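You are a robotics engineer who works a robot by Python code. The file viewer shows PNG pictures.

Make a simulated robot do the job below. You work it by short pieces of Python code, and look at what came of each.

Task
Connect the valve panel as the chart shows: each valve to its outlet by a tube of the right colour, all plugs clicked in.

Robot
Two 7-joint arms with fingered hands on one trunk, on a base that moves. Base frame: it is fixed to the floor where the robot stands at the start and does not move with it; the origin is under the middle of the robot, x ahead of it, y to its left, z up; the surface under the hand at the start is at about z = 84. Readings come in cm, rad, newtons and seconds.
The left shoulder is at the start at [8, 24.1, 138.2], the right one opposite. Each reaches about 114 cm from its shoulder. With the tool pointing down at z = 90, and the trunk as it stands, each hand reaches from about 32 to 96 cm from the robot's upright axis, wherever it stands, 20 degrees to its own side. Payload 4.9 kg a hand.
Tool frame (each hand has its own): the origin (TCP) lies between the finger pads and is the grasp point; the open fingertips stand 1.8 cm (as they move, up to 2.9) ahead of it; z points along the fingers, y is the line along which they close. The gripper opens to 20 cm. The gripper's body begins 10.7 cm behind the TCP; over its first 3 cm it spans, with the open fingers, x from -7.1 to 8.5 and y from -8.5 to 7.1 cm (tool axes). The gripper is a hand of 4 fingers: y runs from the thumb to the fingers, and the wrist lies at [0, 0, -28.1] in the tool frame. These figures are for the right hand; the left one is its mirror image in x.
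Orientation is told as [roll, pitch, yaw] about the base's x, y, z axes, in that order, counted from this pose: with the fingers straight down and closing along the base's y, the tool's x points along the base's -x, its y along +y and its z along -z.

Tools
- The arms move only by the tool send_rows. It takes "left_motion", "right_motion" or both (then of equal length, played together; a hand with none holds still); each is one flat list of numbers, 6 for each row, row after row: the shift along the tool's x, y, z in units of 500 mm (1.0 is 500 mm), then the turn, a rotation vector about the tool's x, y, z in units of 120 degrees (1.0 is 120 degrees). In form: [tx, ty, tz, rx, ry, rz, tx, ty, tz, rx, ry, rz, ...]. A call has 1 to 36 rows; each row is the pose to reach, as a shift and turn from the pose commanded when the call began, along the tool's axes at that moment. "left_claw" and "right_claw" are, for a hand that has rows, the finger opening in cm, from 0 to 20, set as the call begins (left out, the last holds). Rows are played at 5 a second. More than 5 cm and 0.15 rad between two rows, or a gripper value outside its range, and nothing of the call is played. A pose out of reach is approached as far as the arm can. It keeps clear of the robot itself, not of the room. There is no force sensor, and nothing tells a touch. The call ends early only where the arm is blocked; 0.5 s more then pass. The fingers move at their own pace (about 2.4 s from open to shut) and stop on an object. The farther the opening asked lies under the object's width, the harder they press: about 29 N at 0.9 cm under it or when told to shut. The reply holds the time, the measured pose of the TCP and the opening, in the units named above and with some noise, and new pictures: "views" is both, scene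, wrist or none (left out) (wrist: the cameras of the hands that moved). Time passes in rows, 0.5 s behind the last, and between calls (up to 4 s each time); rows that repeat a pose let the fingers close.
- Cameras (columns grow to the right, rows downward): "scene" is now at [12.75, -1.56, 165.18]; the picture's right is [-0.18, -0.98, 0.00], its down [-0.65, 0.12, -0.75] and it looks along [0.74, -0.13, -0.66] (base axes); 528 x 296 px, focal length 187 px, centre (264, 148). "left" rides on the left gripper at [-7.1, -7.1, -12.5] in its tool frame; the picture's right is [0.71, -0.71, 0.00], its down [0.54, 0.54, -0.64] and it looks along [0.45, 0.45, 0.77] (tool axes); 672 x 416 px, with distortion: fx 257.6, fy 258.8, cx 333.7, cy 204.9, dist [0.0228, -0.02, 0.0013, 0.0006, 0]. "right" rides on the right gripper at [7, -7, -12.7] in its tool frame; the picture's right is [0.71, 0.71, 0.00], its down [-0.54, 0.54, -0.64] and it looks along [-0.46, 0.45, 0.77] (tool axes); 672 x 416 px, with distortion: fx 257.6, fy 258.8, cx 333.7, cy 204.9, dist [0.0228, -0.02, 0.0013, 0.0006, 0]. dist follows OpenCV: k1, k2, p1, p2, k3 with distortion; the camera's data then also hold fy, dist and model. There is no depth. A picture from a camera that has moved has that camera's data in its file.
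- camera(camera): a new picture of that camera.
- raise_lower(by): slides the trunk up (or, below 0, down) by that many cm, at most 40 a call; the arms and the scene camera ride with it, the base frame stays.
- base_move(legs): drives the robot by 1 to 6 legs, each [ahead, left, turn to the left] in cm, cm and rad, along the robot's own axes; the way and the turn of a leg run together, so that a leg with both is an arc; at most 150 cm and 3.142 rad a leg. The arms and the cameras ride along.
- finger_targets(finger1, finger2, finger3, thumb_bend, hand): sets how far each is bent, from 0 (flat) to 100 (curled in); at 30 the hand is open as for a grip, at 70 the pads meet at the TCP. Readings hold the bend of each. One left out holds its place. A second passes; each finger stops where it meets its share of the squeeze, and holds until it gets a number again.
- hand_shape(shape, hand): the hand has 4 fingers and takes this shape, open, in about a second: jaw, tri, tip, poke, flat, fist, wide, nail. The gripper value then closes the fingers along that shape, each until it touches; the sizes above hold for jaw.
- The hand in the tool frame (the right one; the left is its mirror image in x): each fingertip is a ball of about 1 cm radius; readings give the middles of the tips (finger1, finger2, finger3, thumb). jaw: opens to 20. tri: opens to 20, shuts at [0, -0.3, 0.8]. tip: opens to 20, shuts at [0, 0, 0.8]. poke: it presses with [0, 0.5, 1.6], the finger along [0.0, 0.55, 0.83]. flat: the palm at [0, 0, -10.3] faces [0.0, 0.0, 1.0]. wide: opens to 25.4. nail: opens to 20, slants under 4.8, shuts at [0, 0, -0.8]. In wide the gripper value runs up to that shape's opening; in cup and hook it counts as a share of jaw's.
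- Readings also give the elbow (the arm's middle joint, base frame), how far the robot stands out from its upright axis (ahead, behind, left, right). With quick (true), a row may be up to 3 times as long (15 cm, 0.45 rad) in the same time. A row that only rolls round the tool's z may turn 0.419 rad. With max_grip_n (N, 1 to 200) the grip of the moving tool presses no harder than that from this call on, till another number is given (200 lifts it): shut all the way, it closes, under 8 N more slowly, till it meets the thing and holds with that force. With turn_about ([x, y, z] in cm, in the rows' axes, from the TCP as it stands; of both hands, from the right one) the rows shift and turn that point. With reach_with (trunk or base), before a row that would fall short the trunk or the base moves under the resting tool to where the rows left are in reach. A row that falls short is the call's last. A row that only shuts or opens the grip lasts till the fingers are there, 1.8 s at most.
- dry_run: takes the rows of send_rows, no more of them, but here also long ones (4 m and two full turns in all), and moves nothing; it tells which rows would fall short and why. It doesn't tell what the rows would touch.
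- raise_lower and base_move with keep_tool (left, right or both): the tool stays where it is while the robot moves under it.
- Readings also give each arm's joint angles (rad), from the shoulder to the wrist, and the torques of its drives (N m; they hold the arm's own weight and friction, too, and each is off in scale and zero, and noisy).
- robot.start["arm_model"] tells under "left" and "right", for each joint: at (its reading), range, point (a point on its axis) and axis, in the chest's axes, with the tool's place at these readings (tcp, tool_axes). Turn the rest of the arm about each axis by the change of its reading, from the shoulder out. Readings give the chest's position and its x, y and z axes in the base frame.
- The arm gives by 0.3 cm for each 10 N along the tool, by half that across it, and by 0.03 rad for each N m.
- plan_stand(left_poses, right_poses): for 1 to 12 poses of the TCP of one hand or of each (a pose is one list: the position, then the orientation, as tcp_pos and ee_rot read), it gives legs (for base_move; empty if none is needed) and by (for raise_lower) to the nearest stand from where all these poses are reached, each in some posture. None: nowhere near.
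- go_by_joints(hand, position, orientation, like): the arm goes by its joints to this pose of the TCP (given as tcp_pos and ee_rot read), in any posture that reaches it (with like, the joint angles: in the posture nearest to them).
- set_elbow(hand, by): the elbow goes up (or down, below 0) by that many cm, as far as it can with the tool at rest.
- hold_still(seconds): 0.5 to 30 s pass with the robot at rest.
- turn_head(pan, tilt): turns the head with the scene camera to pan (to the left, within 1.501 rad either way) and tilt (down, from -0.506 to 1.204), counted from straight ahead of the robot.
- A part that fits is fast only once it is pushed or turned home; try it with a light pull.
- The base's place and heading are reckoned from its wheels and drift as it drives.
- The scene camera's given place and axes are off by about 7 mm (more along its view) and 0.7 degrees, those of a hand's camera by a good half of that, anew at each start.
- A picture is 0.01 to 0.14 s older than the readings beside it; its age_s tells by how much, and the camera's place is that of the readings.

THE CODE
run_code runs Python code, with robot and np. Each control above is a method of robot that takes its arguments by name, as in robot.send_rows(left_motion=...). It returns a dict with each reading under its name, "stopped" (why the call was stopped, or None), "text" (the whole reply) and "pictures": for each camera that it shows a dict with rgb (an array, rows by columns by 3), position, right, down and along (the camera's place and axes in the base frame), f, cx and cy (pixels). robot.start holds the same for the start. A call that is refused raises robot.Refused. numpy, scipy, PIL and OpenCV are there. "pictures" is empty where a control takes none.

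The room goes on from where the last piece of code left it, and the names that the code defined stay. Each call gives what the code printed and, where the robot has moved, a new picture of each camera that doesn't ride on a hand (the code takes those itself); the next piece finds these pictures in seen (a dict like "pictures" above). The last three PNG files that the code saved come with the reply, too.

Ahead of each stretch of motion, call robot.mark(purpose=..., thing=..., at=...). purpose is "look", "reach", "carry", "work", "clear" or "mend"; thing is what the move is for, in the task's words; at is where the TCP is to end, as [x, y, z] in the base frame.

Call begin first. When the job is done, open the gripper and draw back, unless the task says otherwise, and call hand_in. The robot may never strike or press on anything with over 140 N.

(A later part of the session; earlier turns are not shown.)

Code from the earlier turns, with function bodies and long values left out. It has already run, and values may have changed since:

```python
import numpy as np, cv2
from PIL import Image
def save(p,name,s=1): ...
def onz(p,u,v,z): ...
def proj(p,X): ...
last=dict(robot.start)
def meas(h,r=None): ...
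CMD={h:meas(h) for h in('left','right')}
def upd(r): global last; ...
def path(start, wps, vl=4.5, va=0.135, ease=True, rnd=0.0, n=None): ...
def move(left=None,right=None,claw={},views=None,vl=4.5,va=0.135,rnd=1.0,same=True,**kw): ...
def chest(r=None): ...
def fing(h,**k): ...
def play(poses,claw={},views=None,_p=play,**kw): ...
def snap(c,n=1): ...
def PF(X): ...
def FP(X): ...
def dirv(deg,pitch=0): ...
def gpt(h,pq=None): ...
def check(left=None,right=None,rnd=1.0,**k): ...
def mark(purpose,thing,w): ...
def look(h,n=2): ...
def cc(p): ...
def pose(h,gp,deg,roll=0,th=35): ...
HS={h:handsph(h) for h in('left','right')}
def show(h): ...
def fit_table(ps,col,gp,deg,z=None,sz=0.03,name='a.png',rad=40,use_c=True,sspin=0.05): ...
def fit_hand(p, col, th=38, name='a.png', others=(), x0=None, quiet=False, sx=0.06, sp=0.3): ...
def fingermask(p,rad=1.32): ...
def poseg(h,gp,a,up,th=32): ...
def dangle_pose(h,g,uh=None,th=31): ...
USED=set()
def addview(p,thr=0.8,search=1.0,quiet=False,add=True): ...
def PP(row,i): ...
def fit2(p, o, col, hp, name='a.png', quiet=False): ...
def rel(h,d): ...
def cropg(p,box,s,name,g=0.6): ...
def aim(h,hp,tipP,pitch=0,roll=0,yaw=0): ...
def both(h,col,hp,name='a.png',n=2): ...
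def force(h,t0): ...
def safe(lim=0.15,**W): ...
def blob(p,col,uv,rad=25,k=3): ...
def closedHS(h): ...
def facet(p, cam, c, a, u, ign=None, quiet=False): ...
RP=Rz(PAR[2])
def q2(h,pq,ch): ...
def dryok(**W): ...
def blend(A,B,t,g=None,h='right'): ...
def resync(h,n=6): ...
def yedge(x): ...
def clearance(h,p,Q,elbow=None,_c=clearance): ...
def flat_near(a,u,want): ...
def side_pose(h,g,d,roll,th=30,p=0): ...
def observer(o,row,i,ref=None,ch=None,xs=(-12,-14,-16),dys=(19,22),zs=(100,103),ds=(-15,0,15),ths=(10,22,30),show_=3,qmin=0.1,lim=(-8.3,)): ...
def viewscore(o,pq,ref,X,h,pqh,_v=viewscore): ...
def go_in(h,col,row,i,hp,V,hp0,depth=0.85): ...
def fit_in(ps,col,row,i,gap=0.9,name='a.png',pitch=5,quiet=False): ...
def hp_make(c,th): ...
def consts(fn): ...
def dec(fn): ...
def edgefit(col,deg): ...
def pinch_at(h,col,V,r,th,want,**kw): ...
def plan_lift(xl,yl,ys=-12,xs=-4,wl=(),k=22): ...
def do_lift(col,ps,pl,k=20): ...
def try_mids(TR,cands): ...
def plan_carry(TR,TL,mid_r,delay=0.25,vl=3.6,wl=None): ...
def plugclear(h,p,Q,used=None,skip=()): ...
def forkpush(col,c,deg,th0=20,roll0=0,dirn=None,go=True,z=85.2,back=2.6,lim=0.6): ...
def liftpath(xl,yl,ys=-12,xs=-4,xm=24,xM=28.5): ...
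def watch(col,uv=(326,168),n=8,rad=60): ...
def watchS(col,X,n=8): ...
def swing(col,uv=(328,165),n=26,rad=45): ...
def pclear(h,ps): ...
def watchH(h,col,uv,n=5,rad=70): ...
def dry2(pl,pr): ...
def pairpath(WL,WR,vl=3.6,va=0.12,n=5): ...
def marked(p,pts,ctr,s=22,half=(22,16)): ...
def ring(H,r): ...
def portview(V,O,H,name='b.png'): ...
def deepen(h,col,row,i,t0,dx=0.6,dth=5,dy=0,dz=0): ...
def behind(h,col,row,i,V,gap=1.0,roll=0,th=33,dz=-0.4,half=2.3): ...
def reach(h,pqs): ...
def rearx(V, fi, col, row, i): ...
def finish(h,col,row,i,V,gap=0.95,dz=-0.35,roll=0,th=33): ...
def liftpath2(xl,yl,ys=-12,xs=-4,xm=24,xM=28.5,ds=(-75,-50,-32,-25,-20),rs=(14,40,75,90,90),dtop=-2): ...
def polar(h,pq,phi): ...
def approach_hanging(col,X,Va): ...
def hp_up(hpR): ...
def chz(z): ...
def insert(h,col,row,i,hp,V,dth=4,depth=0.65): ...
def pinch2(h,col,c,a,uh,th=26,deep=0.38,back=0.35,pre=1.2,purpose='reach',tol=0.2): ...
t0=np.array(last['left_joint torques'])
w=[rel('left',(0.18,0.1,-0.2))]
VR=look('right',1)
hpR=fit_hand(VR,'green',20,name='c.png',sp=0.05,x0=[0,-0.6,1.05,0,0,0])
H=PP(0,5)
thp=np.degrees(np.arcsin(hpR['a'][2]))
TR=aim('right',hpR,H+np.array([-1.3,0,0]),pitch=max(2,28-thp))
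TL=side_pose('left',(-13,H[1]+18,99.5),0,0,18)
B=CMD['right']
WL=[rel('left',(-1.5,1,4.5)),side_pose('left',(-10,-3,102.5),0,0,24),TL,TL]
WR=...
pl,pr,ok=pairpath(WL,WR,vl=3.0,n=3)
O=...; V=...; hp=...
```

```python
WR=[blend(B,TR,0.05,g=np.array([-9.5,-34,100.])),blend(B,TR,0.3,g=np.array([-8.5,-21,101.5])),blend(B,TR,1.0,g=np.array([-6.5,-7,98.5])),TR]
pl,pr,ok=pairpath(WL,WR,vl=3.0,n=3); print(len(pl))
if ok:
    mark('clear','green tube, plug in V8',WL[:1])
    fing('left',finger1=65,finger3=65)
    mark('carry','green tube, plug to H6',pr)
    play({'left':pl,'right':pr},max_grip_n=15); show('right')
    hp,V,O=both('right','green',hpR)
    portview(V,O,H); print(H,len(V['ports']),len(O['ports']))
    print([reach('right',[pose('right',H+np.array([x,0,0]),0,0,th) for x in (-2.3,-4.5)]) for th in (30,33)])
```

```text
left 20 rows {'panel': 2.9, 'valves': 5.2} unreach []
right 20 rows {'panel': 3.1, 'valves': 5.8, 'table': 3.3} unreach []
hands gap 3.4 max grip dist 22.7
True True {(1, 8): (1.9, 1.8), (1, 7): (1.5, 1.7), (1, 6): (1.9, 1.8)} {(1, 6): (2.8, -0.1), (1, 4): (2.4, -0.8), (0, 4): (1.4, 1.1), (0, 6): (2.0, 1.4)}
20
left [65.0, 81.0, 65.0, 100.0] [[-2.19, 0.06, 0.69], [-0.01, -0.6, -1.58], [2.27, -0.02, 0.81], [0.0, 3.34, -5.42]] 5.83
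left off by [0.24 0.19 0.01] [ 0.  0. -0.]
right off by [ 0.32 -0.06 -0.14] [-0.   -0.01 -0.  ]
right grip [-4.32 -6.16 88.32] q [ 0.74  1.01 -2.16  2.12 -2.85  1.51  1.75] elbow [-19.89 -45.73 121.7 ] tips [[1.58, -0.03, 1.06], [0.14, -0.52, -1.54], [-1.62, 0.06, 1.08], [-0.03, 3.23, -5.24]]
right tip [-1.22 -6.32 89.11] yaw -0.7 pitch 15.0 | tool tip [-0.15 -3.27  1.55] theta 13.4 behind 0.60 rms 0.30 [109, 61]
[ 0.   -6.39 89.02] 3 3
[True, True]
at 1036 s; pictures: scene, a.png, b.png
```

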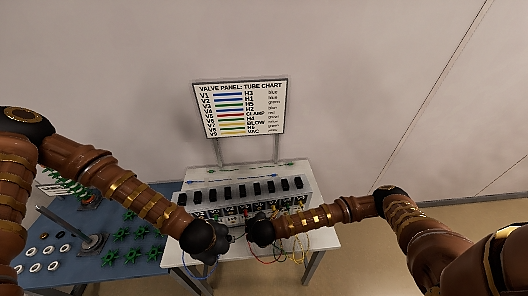

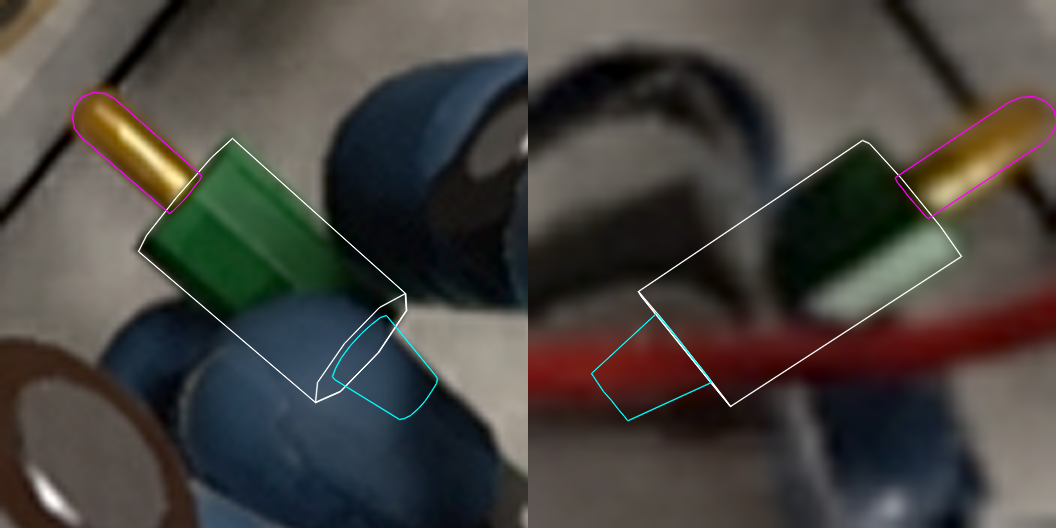

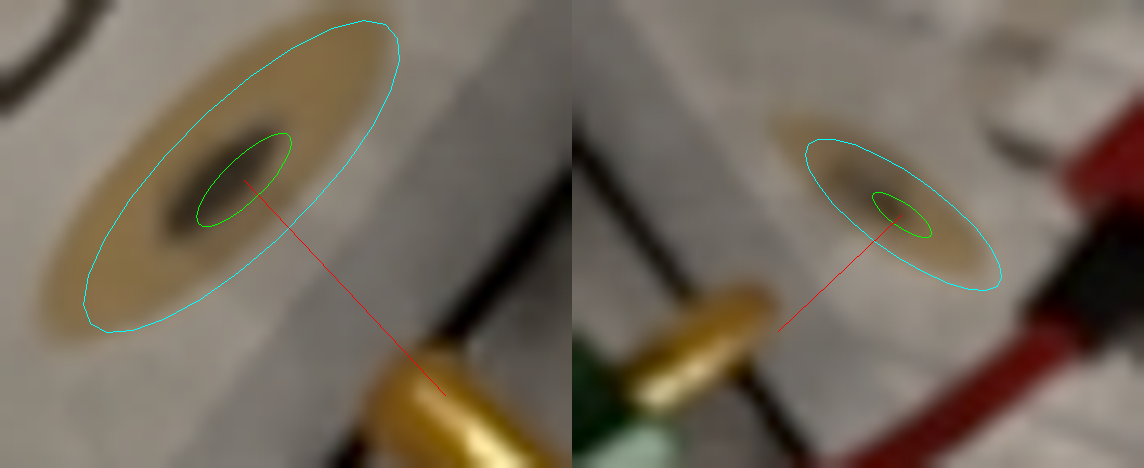

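```python
mark('work','green tube, plug into its port',[CMD['right']])
upd(robot.set_elbow(hand='right',by=12)); show('right')
print((RP.T@(meas('right')[0]-CMD['right'][0])).round(2))
hp,V,O=both('right','green',hp)
t0=np.array(last['right_joint torques'])
hq=dict(hp); hq['tipP']=hp['tipP']-np.array([0,0,0.05])
fi,V,O=go_in('right','green',0,5,hq,V,hp,depth=0.75)
print(force('right',t0)); portview(V,O,H,'c.png')
```

```text
right grip [-4.35 -6.14 88.31] q [ 0.48  1.32 -2.31  2.12 -2.69  1.36  2.15] elbow [-10.07 -40.81 133.75] tips [[1.58, -0.03, 1.06], [0.14, -0.52, -1.54], [-1.62, 0.06, 1.08], [-0.03, 3.23, -5.24]]
[ 0.23  0.21 -0.14]
right tip [-1.24 -6.3  89.04] yaw -1.1 pitch 14.6 | tool tip [-0.17 -3.25  1.6 ] theta 13.5 behind 0.60 rms 0.31 [111, 63]
right tip [-1.13 -6.11 88.66] yaw 1.0 pitch 11.0 | tool tip [-0.36 -3.15  1.98] theta 17.1 behind 0.61 rms 0.29 [113]
right 1 rows {'panel': 1.2, 'valves': 3.8, 'table': 4.3} unreach [] end [ 30 120]
hands gap 4.7 max grip dist 23.1
gap 1.10 yaw 2.4 pitch 0.2 rear [-3.59 -6.54 89.02] grip pt [-2.59 -6.43 89.24] rms 0.08 [20, 5] shift [ 0.01 -0.    0.  ]
[[1.49, 0.13, 1.14], [0.14, -0.52, -1.54], [-1.54, 0.22, 1.11], [-0.03, 3.23, -5.24]] [-2.46 -6.46 89.26] [-2.62 -6.53 89.43]
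[ 2.1 -0.2  2. ]
at 1039 s; pictures: scene, a.png, b.png, c.png
```

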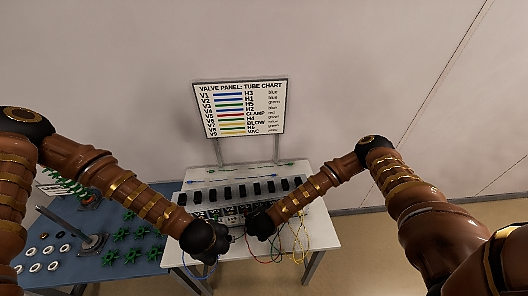

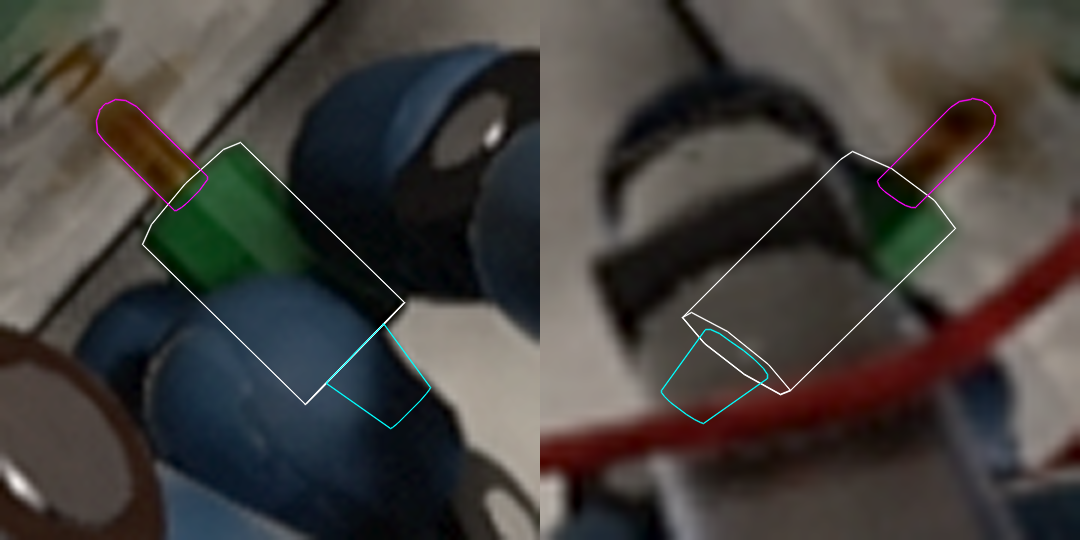

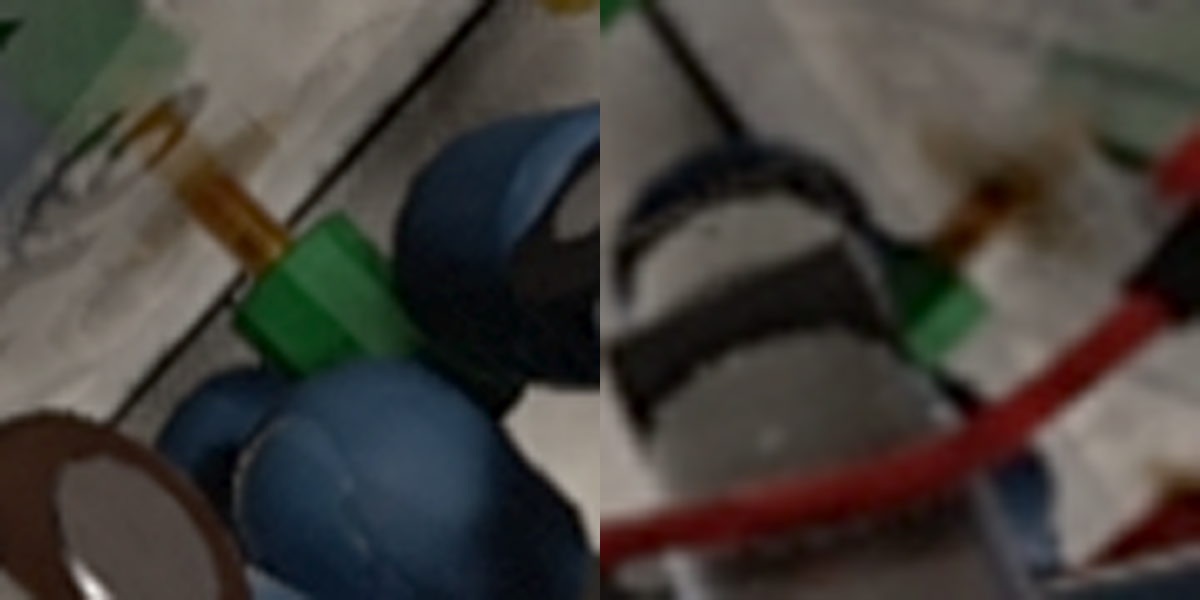

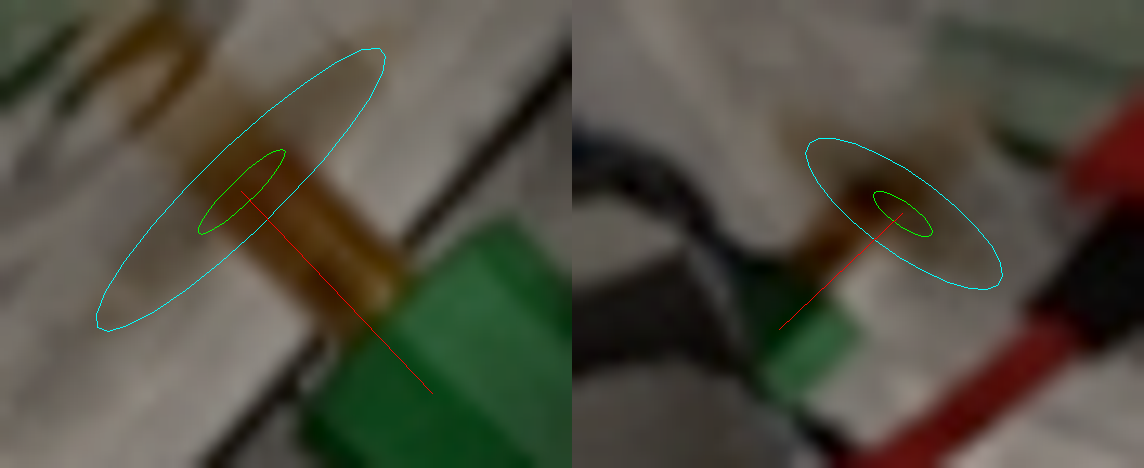

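```python
def wedge(h,col,row,i,t0,fi,dx=0.35):
    H=PP(row,i); oh='right' if h=='left' else 'left'
    dy=float(np.clip(0.6*(H[1]-fi['rear'][1]),-0.12,0.12))
    w=[rel(h,(dx,dy,-0.2))]
    safe(0.1,**{h:w}); move(**{h:w},vl=0.3); F=force(h,t0)
    V=look(h,1);O=look(oh,1)
    fi=fit_in([V,O],col,row,i,gap=1.0,pitch=3); print(F,last[h+'_fingertips'])
    return fi,V,O,F
fi,V,O,F=wedge('right','green',0,5,t0,fi,dx=0.4)
```

```text
right 1 rows {'panel': 0.8, 'valves': 3.4, 'table': 4.1} unreach [] end [ 30 120]
hands gap 4.7 max grip dist 23.3
right off by [ 0.35 -0.15 -0.19] [-0. -0.  0.]
gap 1.14 yaw 1.1 pitch 1.8 rear [-3.64 -6.46 88.91] grip pt [-2.16 -6.29 89.05] rms 0.09 [11, 0] shift [ 0.    0.02 -0.01]
[ 1.7 -0.1  1.4] [[1.42, 0.02, 1.02], [0.14, -0.52, -1.54], [-1.23, 0.16, 0.99], [-0.03, 3.23, -5.24]]
at 1040 s; pictures: scene, a.png
```

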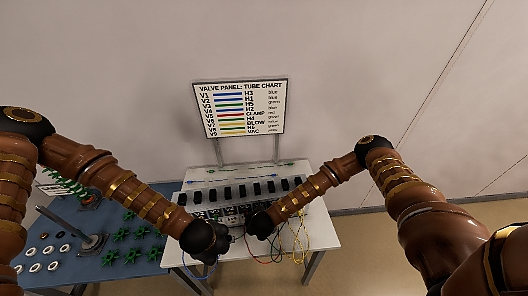

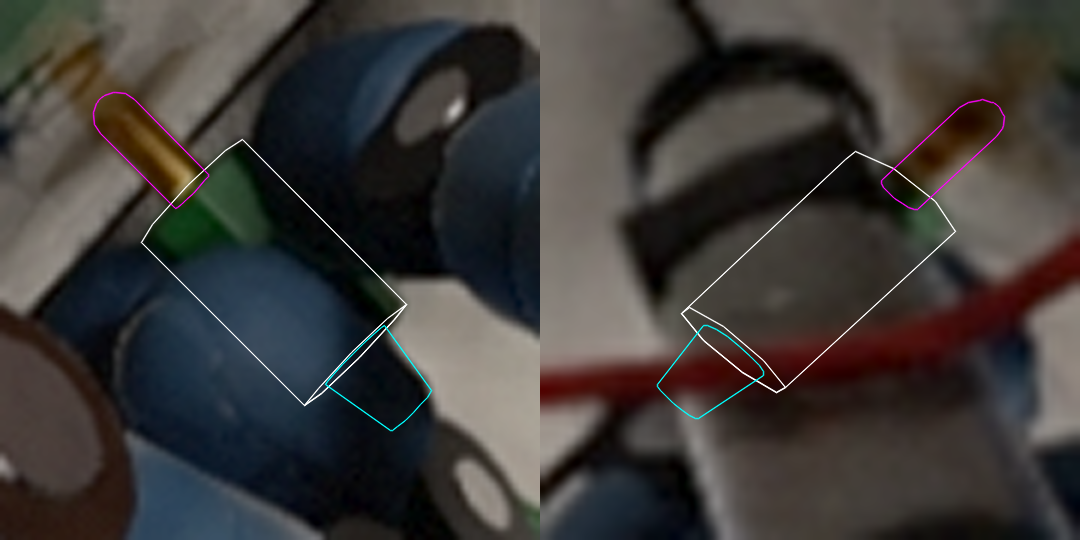

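```python
V=look('right',3);O=look('left',3); print(V['tips'],gpt('right'))
for p_ in (V,O): addview(p_,quiet=True,add=False)
for cz,th_ in ((1.0,28),(0.3,42),(1.7,14)):
    h2=fit2(V,O,'green',hp_make([0.1,0.3,cz],th_),name='c.png' if cz==0.3 else None)
pts=[(ring(H,0.3),'lime'),([H,H+np.array([-4.5,0,0])],'red'),([H+np.array([-1.1,0,0]),H+np.array([-1.1,0,1])],'cyan'),([H+np.array([-1.1,0,0]),H+np.array([-1.1,1,0])],'yellow')]
Image.fromarray(np.hstack([marked(p,pts,H+np.array([-2.2,0,0]),s=s_,half=hf) for p,s_,hf in ((V,6,(50,50)),(O,10,(36,30)))])).save('b.png')
```

```text
[[ 1.42  0.02  1.02]
 [ 0.14 -0.52 -1.54]
 [-1.23  0.16  0.99]
 [-0.03  3.23 -5.24]] [-1.87 -6.28 89.05]
loc left [-0.02 -0.05  0.18] [-0.2 -0.2  0.1] res 0.8
right tip [ 0.73 -6.3  88.89] yaw 3.7 pitch -3.3 | tool tip [-0.25 -2.34  2.3 ] theta 31.3 behind 0.07 rms 0.28 [73, 28]
loc left [-0.02 -0.05  0.18] [-0.2 -0.2  0.1] res 0.8
right tip [ 0.39 -6.35 88.93] yaw 1.2 pitch -0.8 | tool tip [-0.18 -2.07  2.11] theta 28.9 behind -0.26 rms 0.37 [79, 28]
loc left [-0.02 -0.05  0.18] [-0.2 -0.2  0.1] res 0.8
right tip [ 0.49 -6.37 89.03] yaw -0.9 pitch 6.1 | tool tip [-0.16 -2.2   2.07] theta 22.1 behind -0.16 rms 0.30 [73, 28]
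at 1040 s; pictures: c.png, b.png
```

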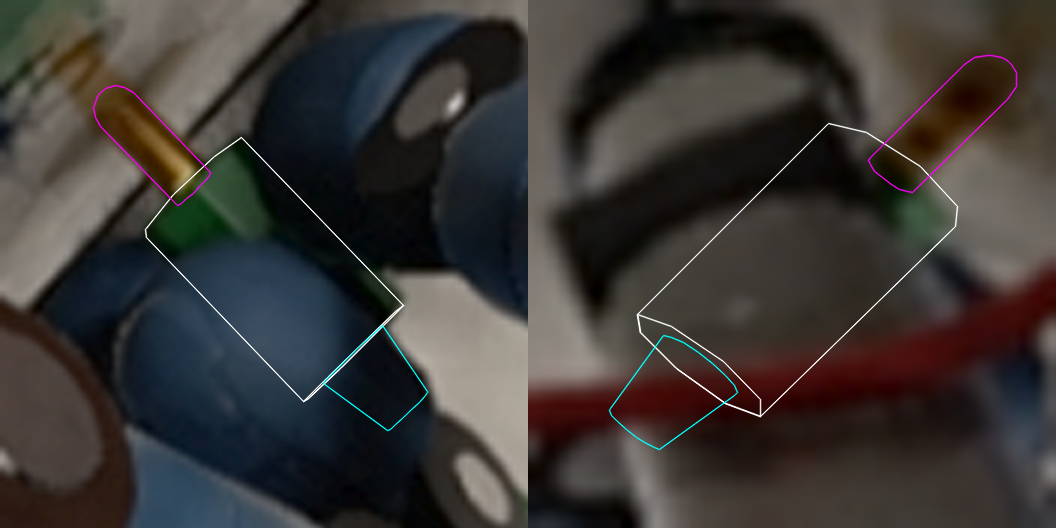

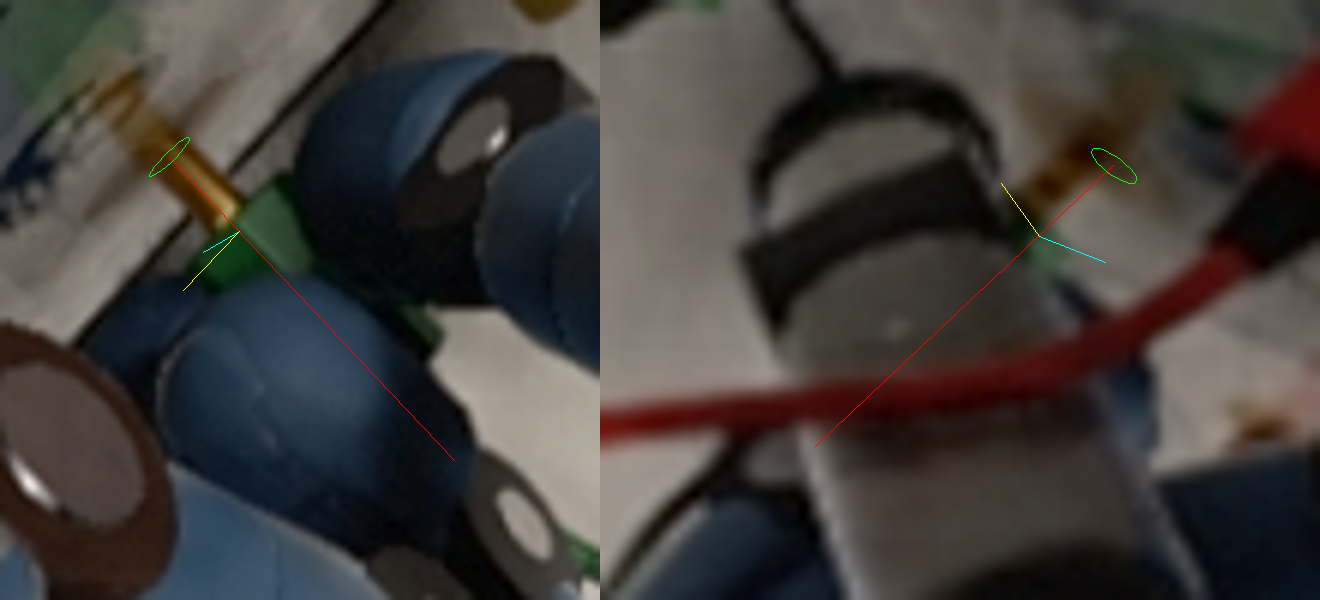

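```python
assert reach('right',[pose('right',H+np.array([x,0,-0.3]),0,0,31) for x in (-4.5,-2.3)])
fi,V,O=finish('right','green',0,5,V,gap=1.08,th=31)
print(USED)
```

```text
right 1 rows {'panel': 3.3, 'valves': 5.8, 'table': 3.5} unreach [] end [ 30 120]
hands gap 4.2 max grip dist 22.7
right [64.0, 81.0, 65.0, 100.0] [[2.52, 0.08, 0.8], [0.05, -0.49, -1.67], [-2.18, 0.0, 0.85], [0.01, 3.37, -5.39]] 5.94
gap 1.13 yaw 1.5 pitch 3.7 rear [-3.62 -6.5  88.77] grip pt [-4.41 -6.29 88.49] rms 0.22 [79, 37] shift [0.02 0.05 0.01]
cover 1.0
right [69.0, 81.0, 70.0, 100.0] [[1.21, -0.05, 0.89], [0.08, -0.63, -1.65], [-0.8, 0.06, 0.81], [-0.03, 3.34, -5.29]] 5.6
right off by [-0.26  0.51 -0.07] [ 0.01 -0.    0.  ]
force [15.9  0.9  1. ] [1.07, 0.11, 0.8] [-0.92, 0.11, 0.61]
gap -0.01 yaw 0.3 pitch -1.1 rear [-2.49 -6.38 89.07] grip pt [-3.01 -6.2  89.11] rms 0.24 [58, 38] shift [ 0.04 -0.02  0.01]
gap 0.01 yaw 0.4 pitch -1.7 rear [-2.51 -6.4  89.09] grip pt [-3.8  -6.25 88.96] rms 0.32 [68, 38] shift [ 0.03 -0.01  0.02]
tips [1.09, -0.58, 0.72] [-0.93, -0.66, 0.75]
rear [-2.48, -2.52, -2.5]
{(0, 7), (1, 2), (0, 4), (1, 8), (1, 4), (0, 6), (0, 2), (1, 7), (0, 5), (1, 0), (1, 6), (0, 8)}
at 1049 s; pictures: scene, c.png, a.png, b.png
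```

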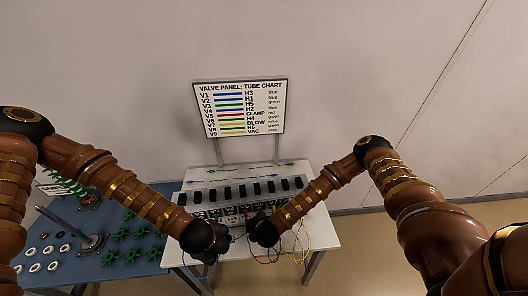

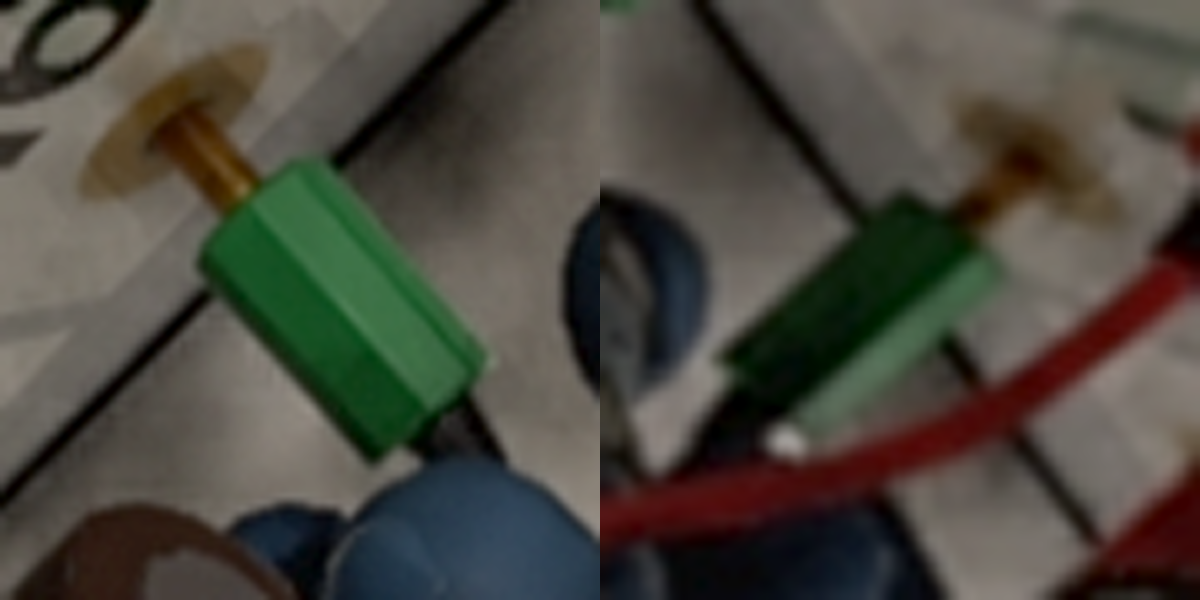

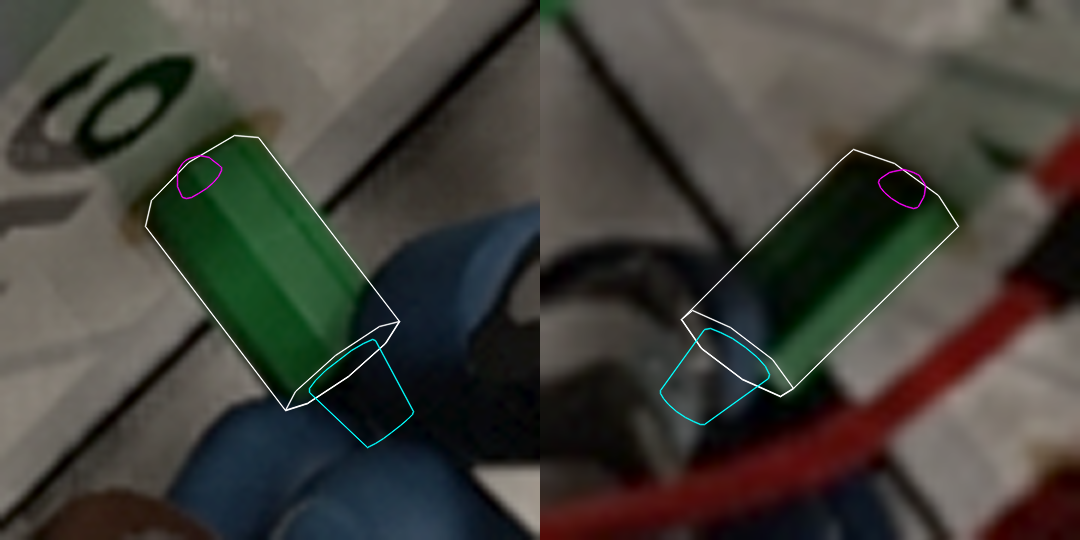

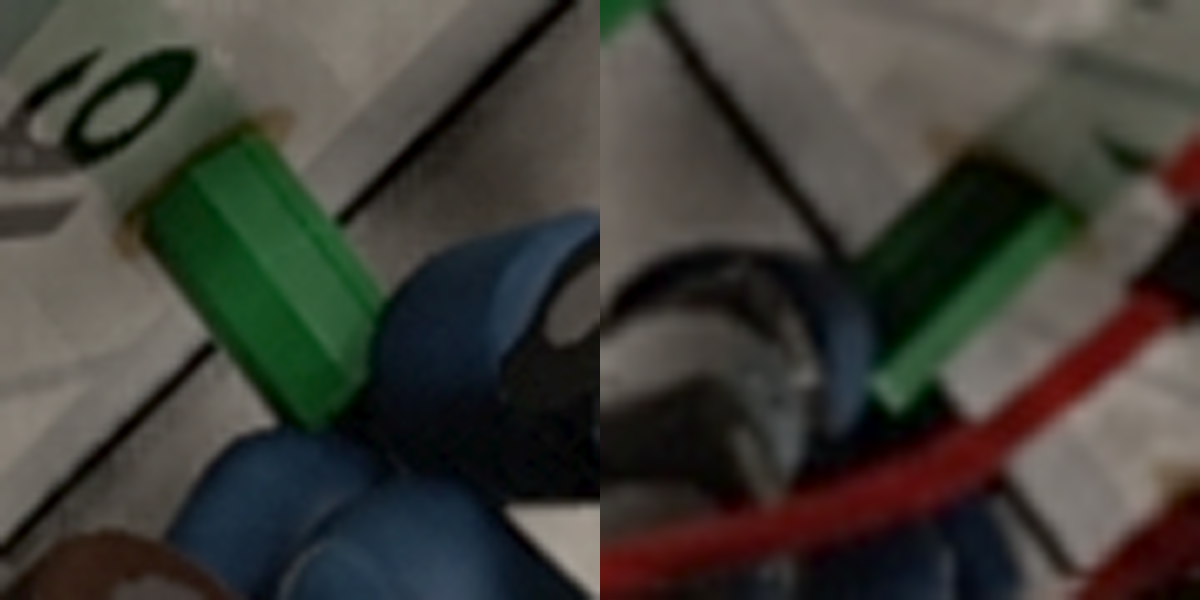

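```python
def closed_clear(h,pq):
    keep=HS[h].copy(); HS[h]=closedHS(h)
    try: o=clearance(h,*pq)
    finally: HS[h]=keep
    return {k:round(float(v),1) for k,v in o.items() if v<6}
for th in (30,36,42):
    pq=pose('right',(37.3,-31.8,85.2),4,0,th); print(th,closed_clear('right',pq),round(q2('right',pq,chest()),2))
wr=[rel('right',(-1,0,6)),pose('right',(-4,-13,114),0,0,25),pose('right',(18,-27,114),0,0,25),pose('right',(32,-31.5,96),3,0,34),pose('right',(35.5,-31.8,89.5),4,0,36)]
wl=[dangle_pose('left',(-9.6,1.5,113.5))]
wl=[blend(CMD['left'],wl[0],0.4,g=np.array([-10.5,12,107.]),h='left')]+wl
print(check(left=wl,right=wr,rnd=2.0),dryok(right=wr),dryok(left=wl))
```

```text
30 {'table': 0.1, 'wall': -0.1, 'posts': 4.3} 0.38
36 {'panel': 5.6, 'table': 0.1, 'wall': 0.8, 'posts': 4.6} 0.59
42 {'panel': 2.9, 'table': 0.1, 'wall': 0.8, 'posts': 4.9} 0.58
left 20 rows {} unreach [] end [ 30 110]
right 20 rows {'panel': 3.1, 'valves': 4.4, 'table': 4.4, 'wall': 2.4, 'posts': 5.5} unreach [] end [ 50 120]
hands gap 3.6 max grip dist 60.9
True True True
at 1049 s; pictures: scene
```

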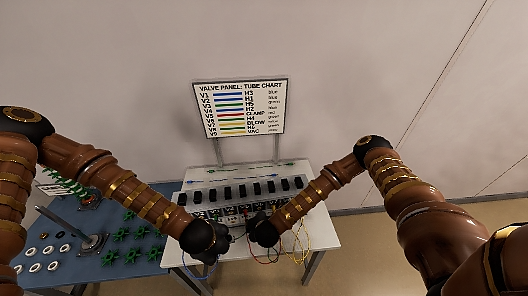

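```python
wr=[rel('right',(-1,0,6)),pose('right',(-4,-13,114),0,0,25),pose('right',(18,-27,114),-2,0,25),pose('right',(31.5,-31.5,96),-4,0,34),pose('right',(34.0,-31.8,89.5),-4,0,36)]
safe(1.0,left=wl,right=wr); assert dryok(right=wr)
mark('clear','green tube, plug in H6',wr[:1])
fing('right',finger1=66,finger3=66)
mark('reach','green tube, its plug',wr)
move(left=wl,right=wr,rnd=2.0,vl=4.0,max_grip_n=15)
show('right'); resync('right',3)
V=look('right'); save(V,'r.png',1.5)
c,deg=fit_table([V],'green',(35.5,-31.8,84.72),-93,z=84.72)
```

```text
left 20 rows {} unreach [] end [ 30 110]
right 20 rows {'panel': 3.1, 'valves': 4.8, 'table': 4.4, 'wall': 4.3, 'posts': 5.7} unreach [] end [ 30 120]
hands gap 3.6 max grip dist 59.8
right [66.0, 81.0, 66.0, 100.0] [[2.0, -0.12, 0.78], [0.05, -0.6, -1.59], [-1.99, -0.1, 0.79], [-0.02, 3.34, -5.37]] 5.78
right grip [ 34.2  -31.86  89.45] q [ 0.67  1.37 -2.13  1.25 -2.35  0.62  1.27] elbow [-13.23 -48.21 136.2 ] tips [[1.94, 0.03, 0.74], [0.02, -0.47, -1.59], [-1.93, 0.02, 0.81], [-0.02, 3.34, -5.37]]
resync right [ 0.02 -0.02  0.02] [ 0.1  0.1 -0.1]
green [ 35.6  -32.03  84.72] yaw -90.5 pitch/spin [0.  0.2] rms px 0.14 n 20
at 1056 s; pictures: scene, r.png, a.png
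```

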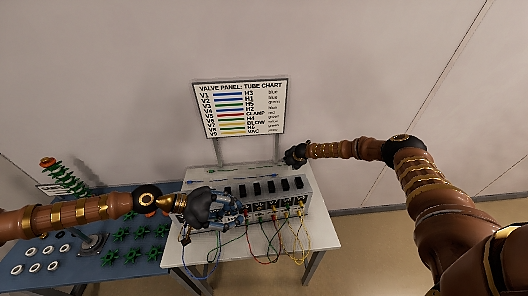

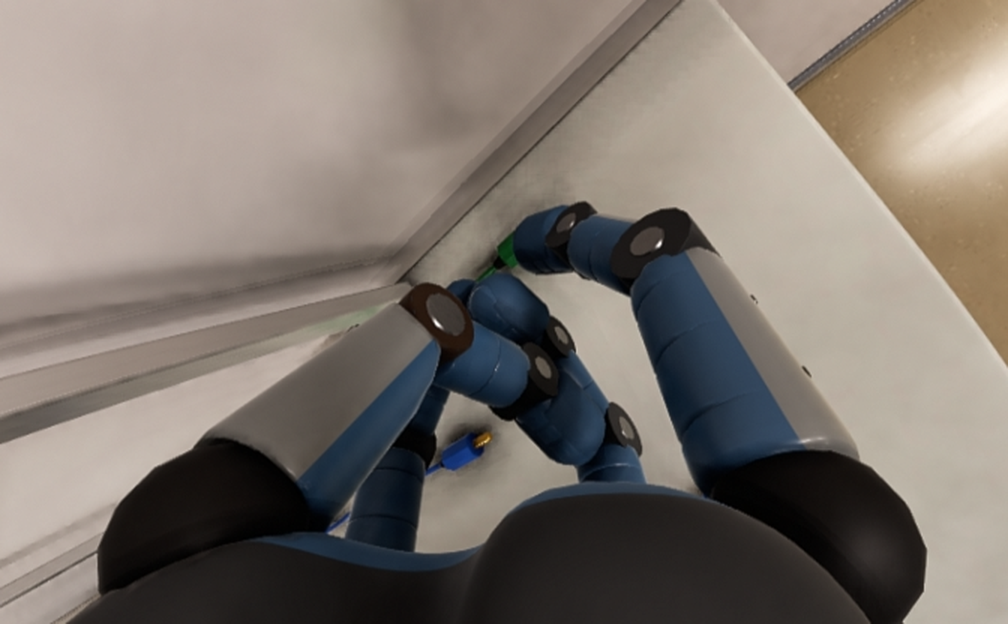

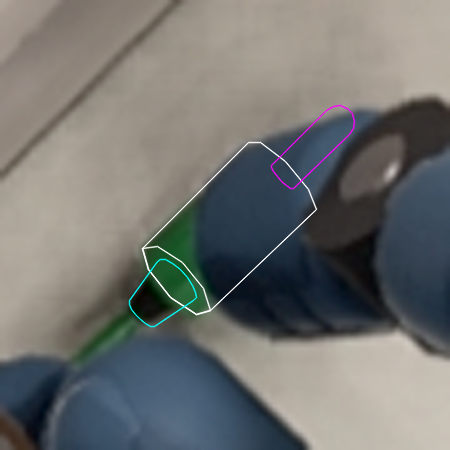

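```python
cropg(V,(240,60,400,210),6,'c.png',1.0)
for uv_ in ((410,272),(500,183),(600,82),(680,3),(410,243),(500,148),(600,42)):
    print(uv_,PF(onz(cc(V),uv_[0]/1.5,uv_[1]/1.5,84.1)).round(2))
```

```text
(410, 272) [ 39.59 -24.59  84.1 ]
(500, 183) [ 39.01 -32.98  84.1 ]
(600, 82) [ 38.6  -39.79  84.1 ]
(680, 3) [ 38.31 -43.95  84.1 ]
(410, 243) [ 40.87 -25.98  84.1 ]
(500, 148) [ 40.32 -34.22  84.1 ]
(600, 42) [ 39.9  -40.88  84.1 ]
at 1056 s; pictures: c.png
```

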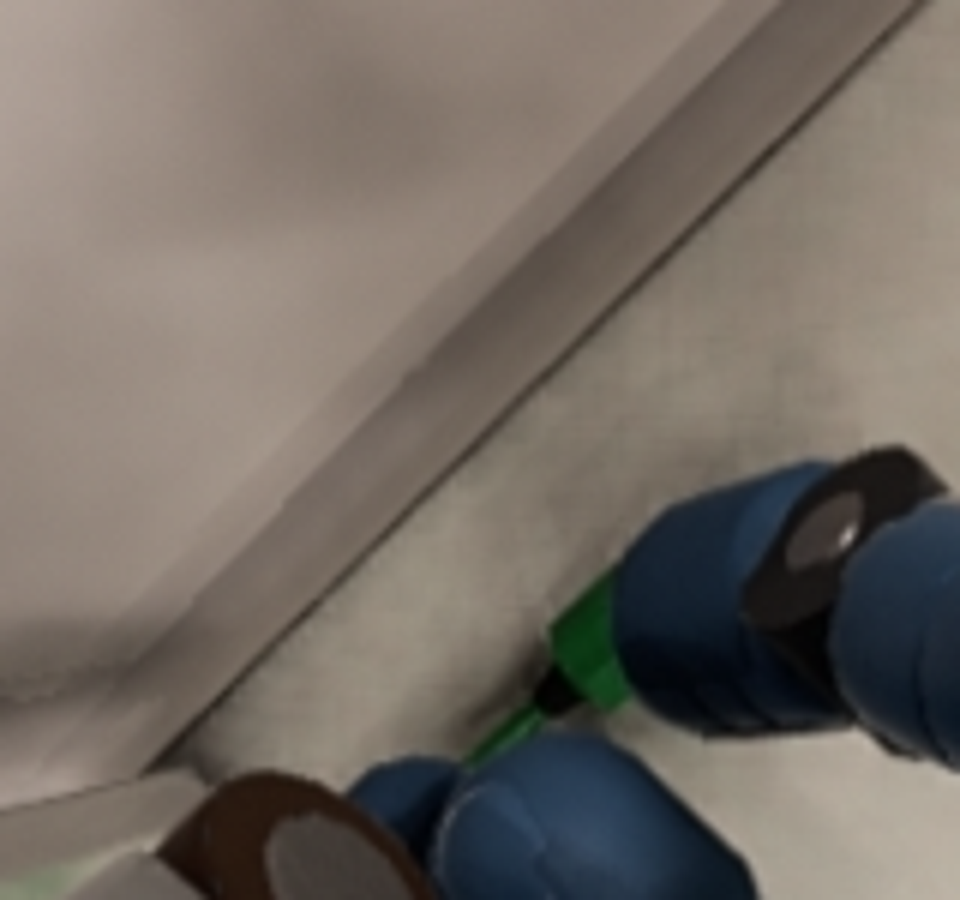

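```python
h='right'
w1=[pose(h,(37.3,-32.0,87.6),-3,0,36),pose(h,(37.5,-32.0,85.2),-3,0,36)]
w2=[pose(h,(30.0,-32.3,85.2),-3,0,22)]
w3=[pose(h,(30.0,-32.0,88.5),-15,0,20),side_pose(h,(28.6,-28.5,89.5),-92,3,14)]
for pq in path(CMD[h],w1+w2+w3,1.5,0.07,rnd=0.5):
    o=closed_clear(h,pq)
    assert all(v>0.45 for k,v in o.items() if k!='table') and o.get('table',9)>-0.1,(gpt(h,pq),o)
assert dryok(right=w1+w2+w3)
mark('reach','green tube, its plug',w1)
fing(h,finger1=70.3,finger3=70.3)
move(right=w1,vl=1.3,rnd=0.6)
mark('work','green tube, draw its plug away from the wall',w2)
move(right=w2,vl=1.2,va=0.07)
mark('reach','green tube, its plug',w3)
move(right=w3,vl=2.0,va=0.135,rnd=1.0)
show(h)
V=look('right'); save(V,'r.png',1.5)
c,deg=fit_table([V],'green',(28.4,-32.3,84.72),-93,z=84.72)
```

```text
right [70.0, 81.0, 70.0, 100.0] [[1.0, 0.03, 0.86], [0.04, -0.45, -1.62], [-0.95, -0.05, 0.73], [-0.08, 3.29, -5.41]] 5.55
right off by [ 0.16 -0.34  0.17] [-0.01 -0.01  0.  ]
right grip [ 28.8  -28.43  89.31] q [ 0.37  1.36 -2.01  0.86 -1.7   1.19  2.23] elbow [ -7.35 -35.99 136.16] tips [[0.94, 0.06, 0.81], [0.02, -0.63, -1.56], [-0.99, 0.09, 0.91], [0.05, 3.22, -5.36]]
green [ 28.44 -30.59  84.71] yaw -114.6 pitch/spin [-0.1  3.2] rms px 0.24 n 135
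at 1065 s; pictures: scene, r.png, a.png
```

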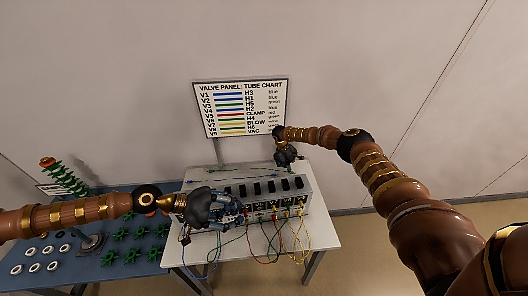

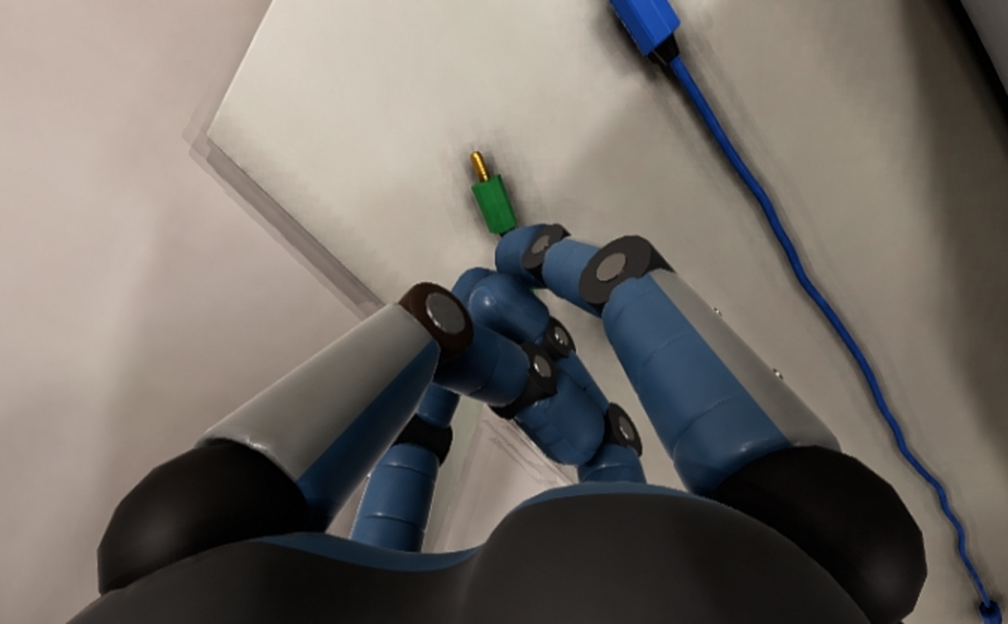

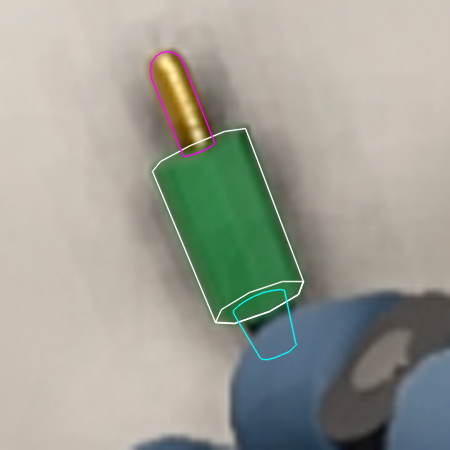

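```python
g0=c-dirv(deg)*2.55; g0[2]=85.25
xe=25.8; g1=np.array([xe,yedge(xe)+0.15,85.2]); gm=g0+dirv(-109)*5.5; gm[2]=85.2
w1=[side_pose(h,g0+[0,0,1.6],-108,3,5),side_pose(h,g0,-108,3,5)]
w2=[side_pose(h,gm,-104,1,12),side_pose(h,g1,-97,0,20)]
safe(0.7,right=w1+w2); assert dryok(right=w1+w2)
mark('reach','green tube, its plug',w1)
fing(h,finger1=69.2,finger3=69.2)
move(right=w1,vl=1.6,va=0.1,rnd=0.6)
mark('work','green tube, slide its plug to the table edge',w2)
move(right=w2,vl=1.2,va=0.07,rnd=2.0)
V=look('right',1); save(V,'r.png',1.5); show('right')
```

```text
right 8 rows {'table': 0.0, 'wall': 2.6, 'chart': 2.9, 'posts': 2.4} unreach [] end [ 30 120]
hands gap 35.0 max grip dist 64.0
right [69.0, 80.0, 69.0, 100.0] [[1.24, -0.03, 0.9], [0.06, -0.52, -1.52], [-1.27, -0.03, 0.74], [-0.08, 3.29, -5.38]] 5.57
right off by [ 0.3  -0.23  0.12] [-0.01 -0.01 -0.  ]
right grip [ 26.18 -43.46  85.32] q [ 0.45  1.29 -2.06  0.68 -1.72  1.19  2.11] elbow [ -9.39 -39.13 132.89] tips [[1.55, -0.48, 0.84], [0.0, -0.53, -1.57], [-1.28, -0.2, 0.85], [-0.04, 3.3, -5.41]]
at 1072 s; pictures: scene, r.png
```

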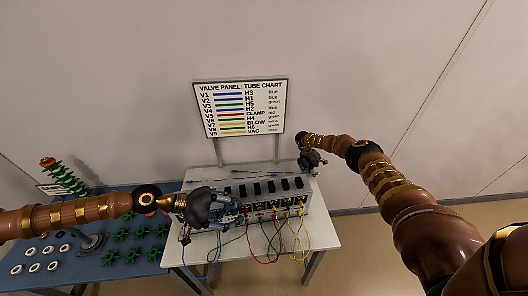

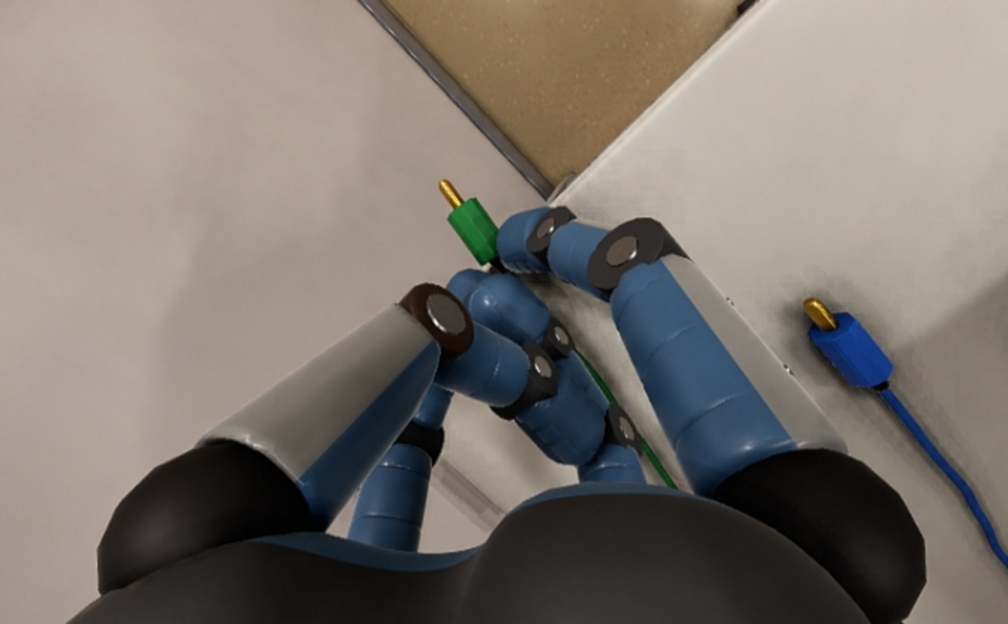

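```python
mark('reach','green tube, its plug',[CMD['right']])
fing('right',finger1=63,finger3=63)
V,r=edgefit('green',-98)
c,a,u=r
u2=facet(V,cc(V),FP(c),RP@a,RP@u,fingermask(V))
uh=flat_near(a,u2[0]@RP,np.array([-0.12,0,1.])); print(uh,yedge(c[0]))
pq=poseg('right',c-a*0.3-uh*0.3,a,uh,27); print({k:round(float(v),1) for k,v in clearance('right',*pq).items() if v<6},reach('right',[pq]),q2('right',pq,chest()))
S=snap('scene',2)
uv=proj(S,FP((36.5,4.5,84.7)))[0]
cropg(S,(int(uv[0])-50,int(uv[1])-20,int(uv[0])+70,int(uv[1])+20),9,'c.png',1.0)
b=blob(S,'green',uv,10,1); print(uv,b, PF(onz(S,b[0],b[1],84.7)) if b is not None else None)
```

```text
right [65.0, 80.0, 65.0, 100.0] [[2.32, -0.63, 0.84], [-0.06, -0.54, -1.53], [-2.31, -0.11, 0.68], [-0.02, 3.38, -5.25]] 6.14
green [ 25.54 -45.6   84.37] a [-0.17 -0.97 -0.15] u [-0.78  0.04  0.62] rms 0.08 n 141 sd [0.02 0.05 0.12] [0.2 1.4 5.7]
facet: turn 2.0 contrast 3.5 rows 13
[-0.16 -0.12  0.98] -43.66077845945678
{'table': 0.0, 'wall': 5.5} True 0.7270551554947426
[232.42 171.76] [234.28 170.94] [36.99  3.3  84.7 ]
at 1073 s; pictures: scene, a.png, c.png
```

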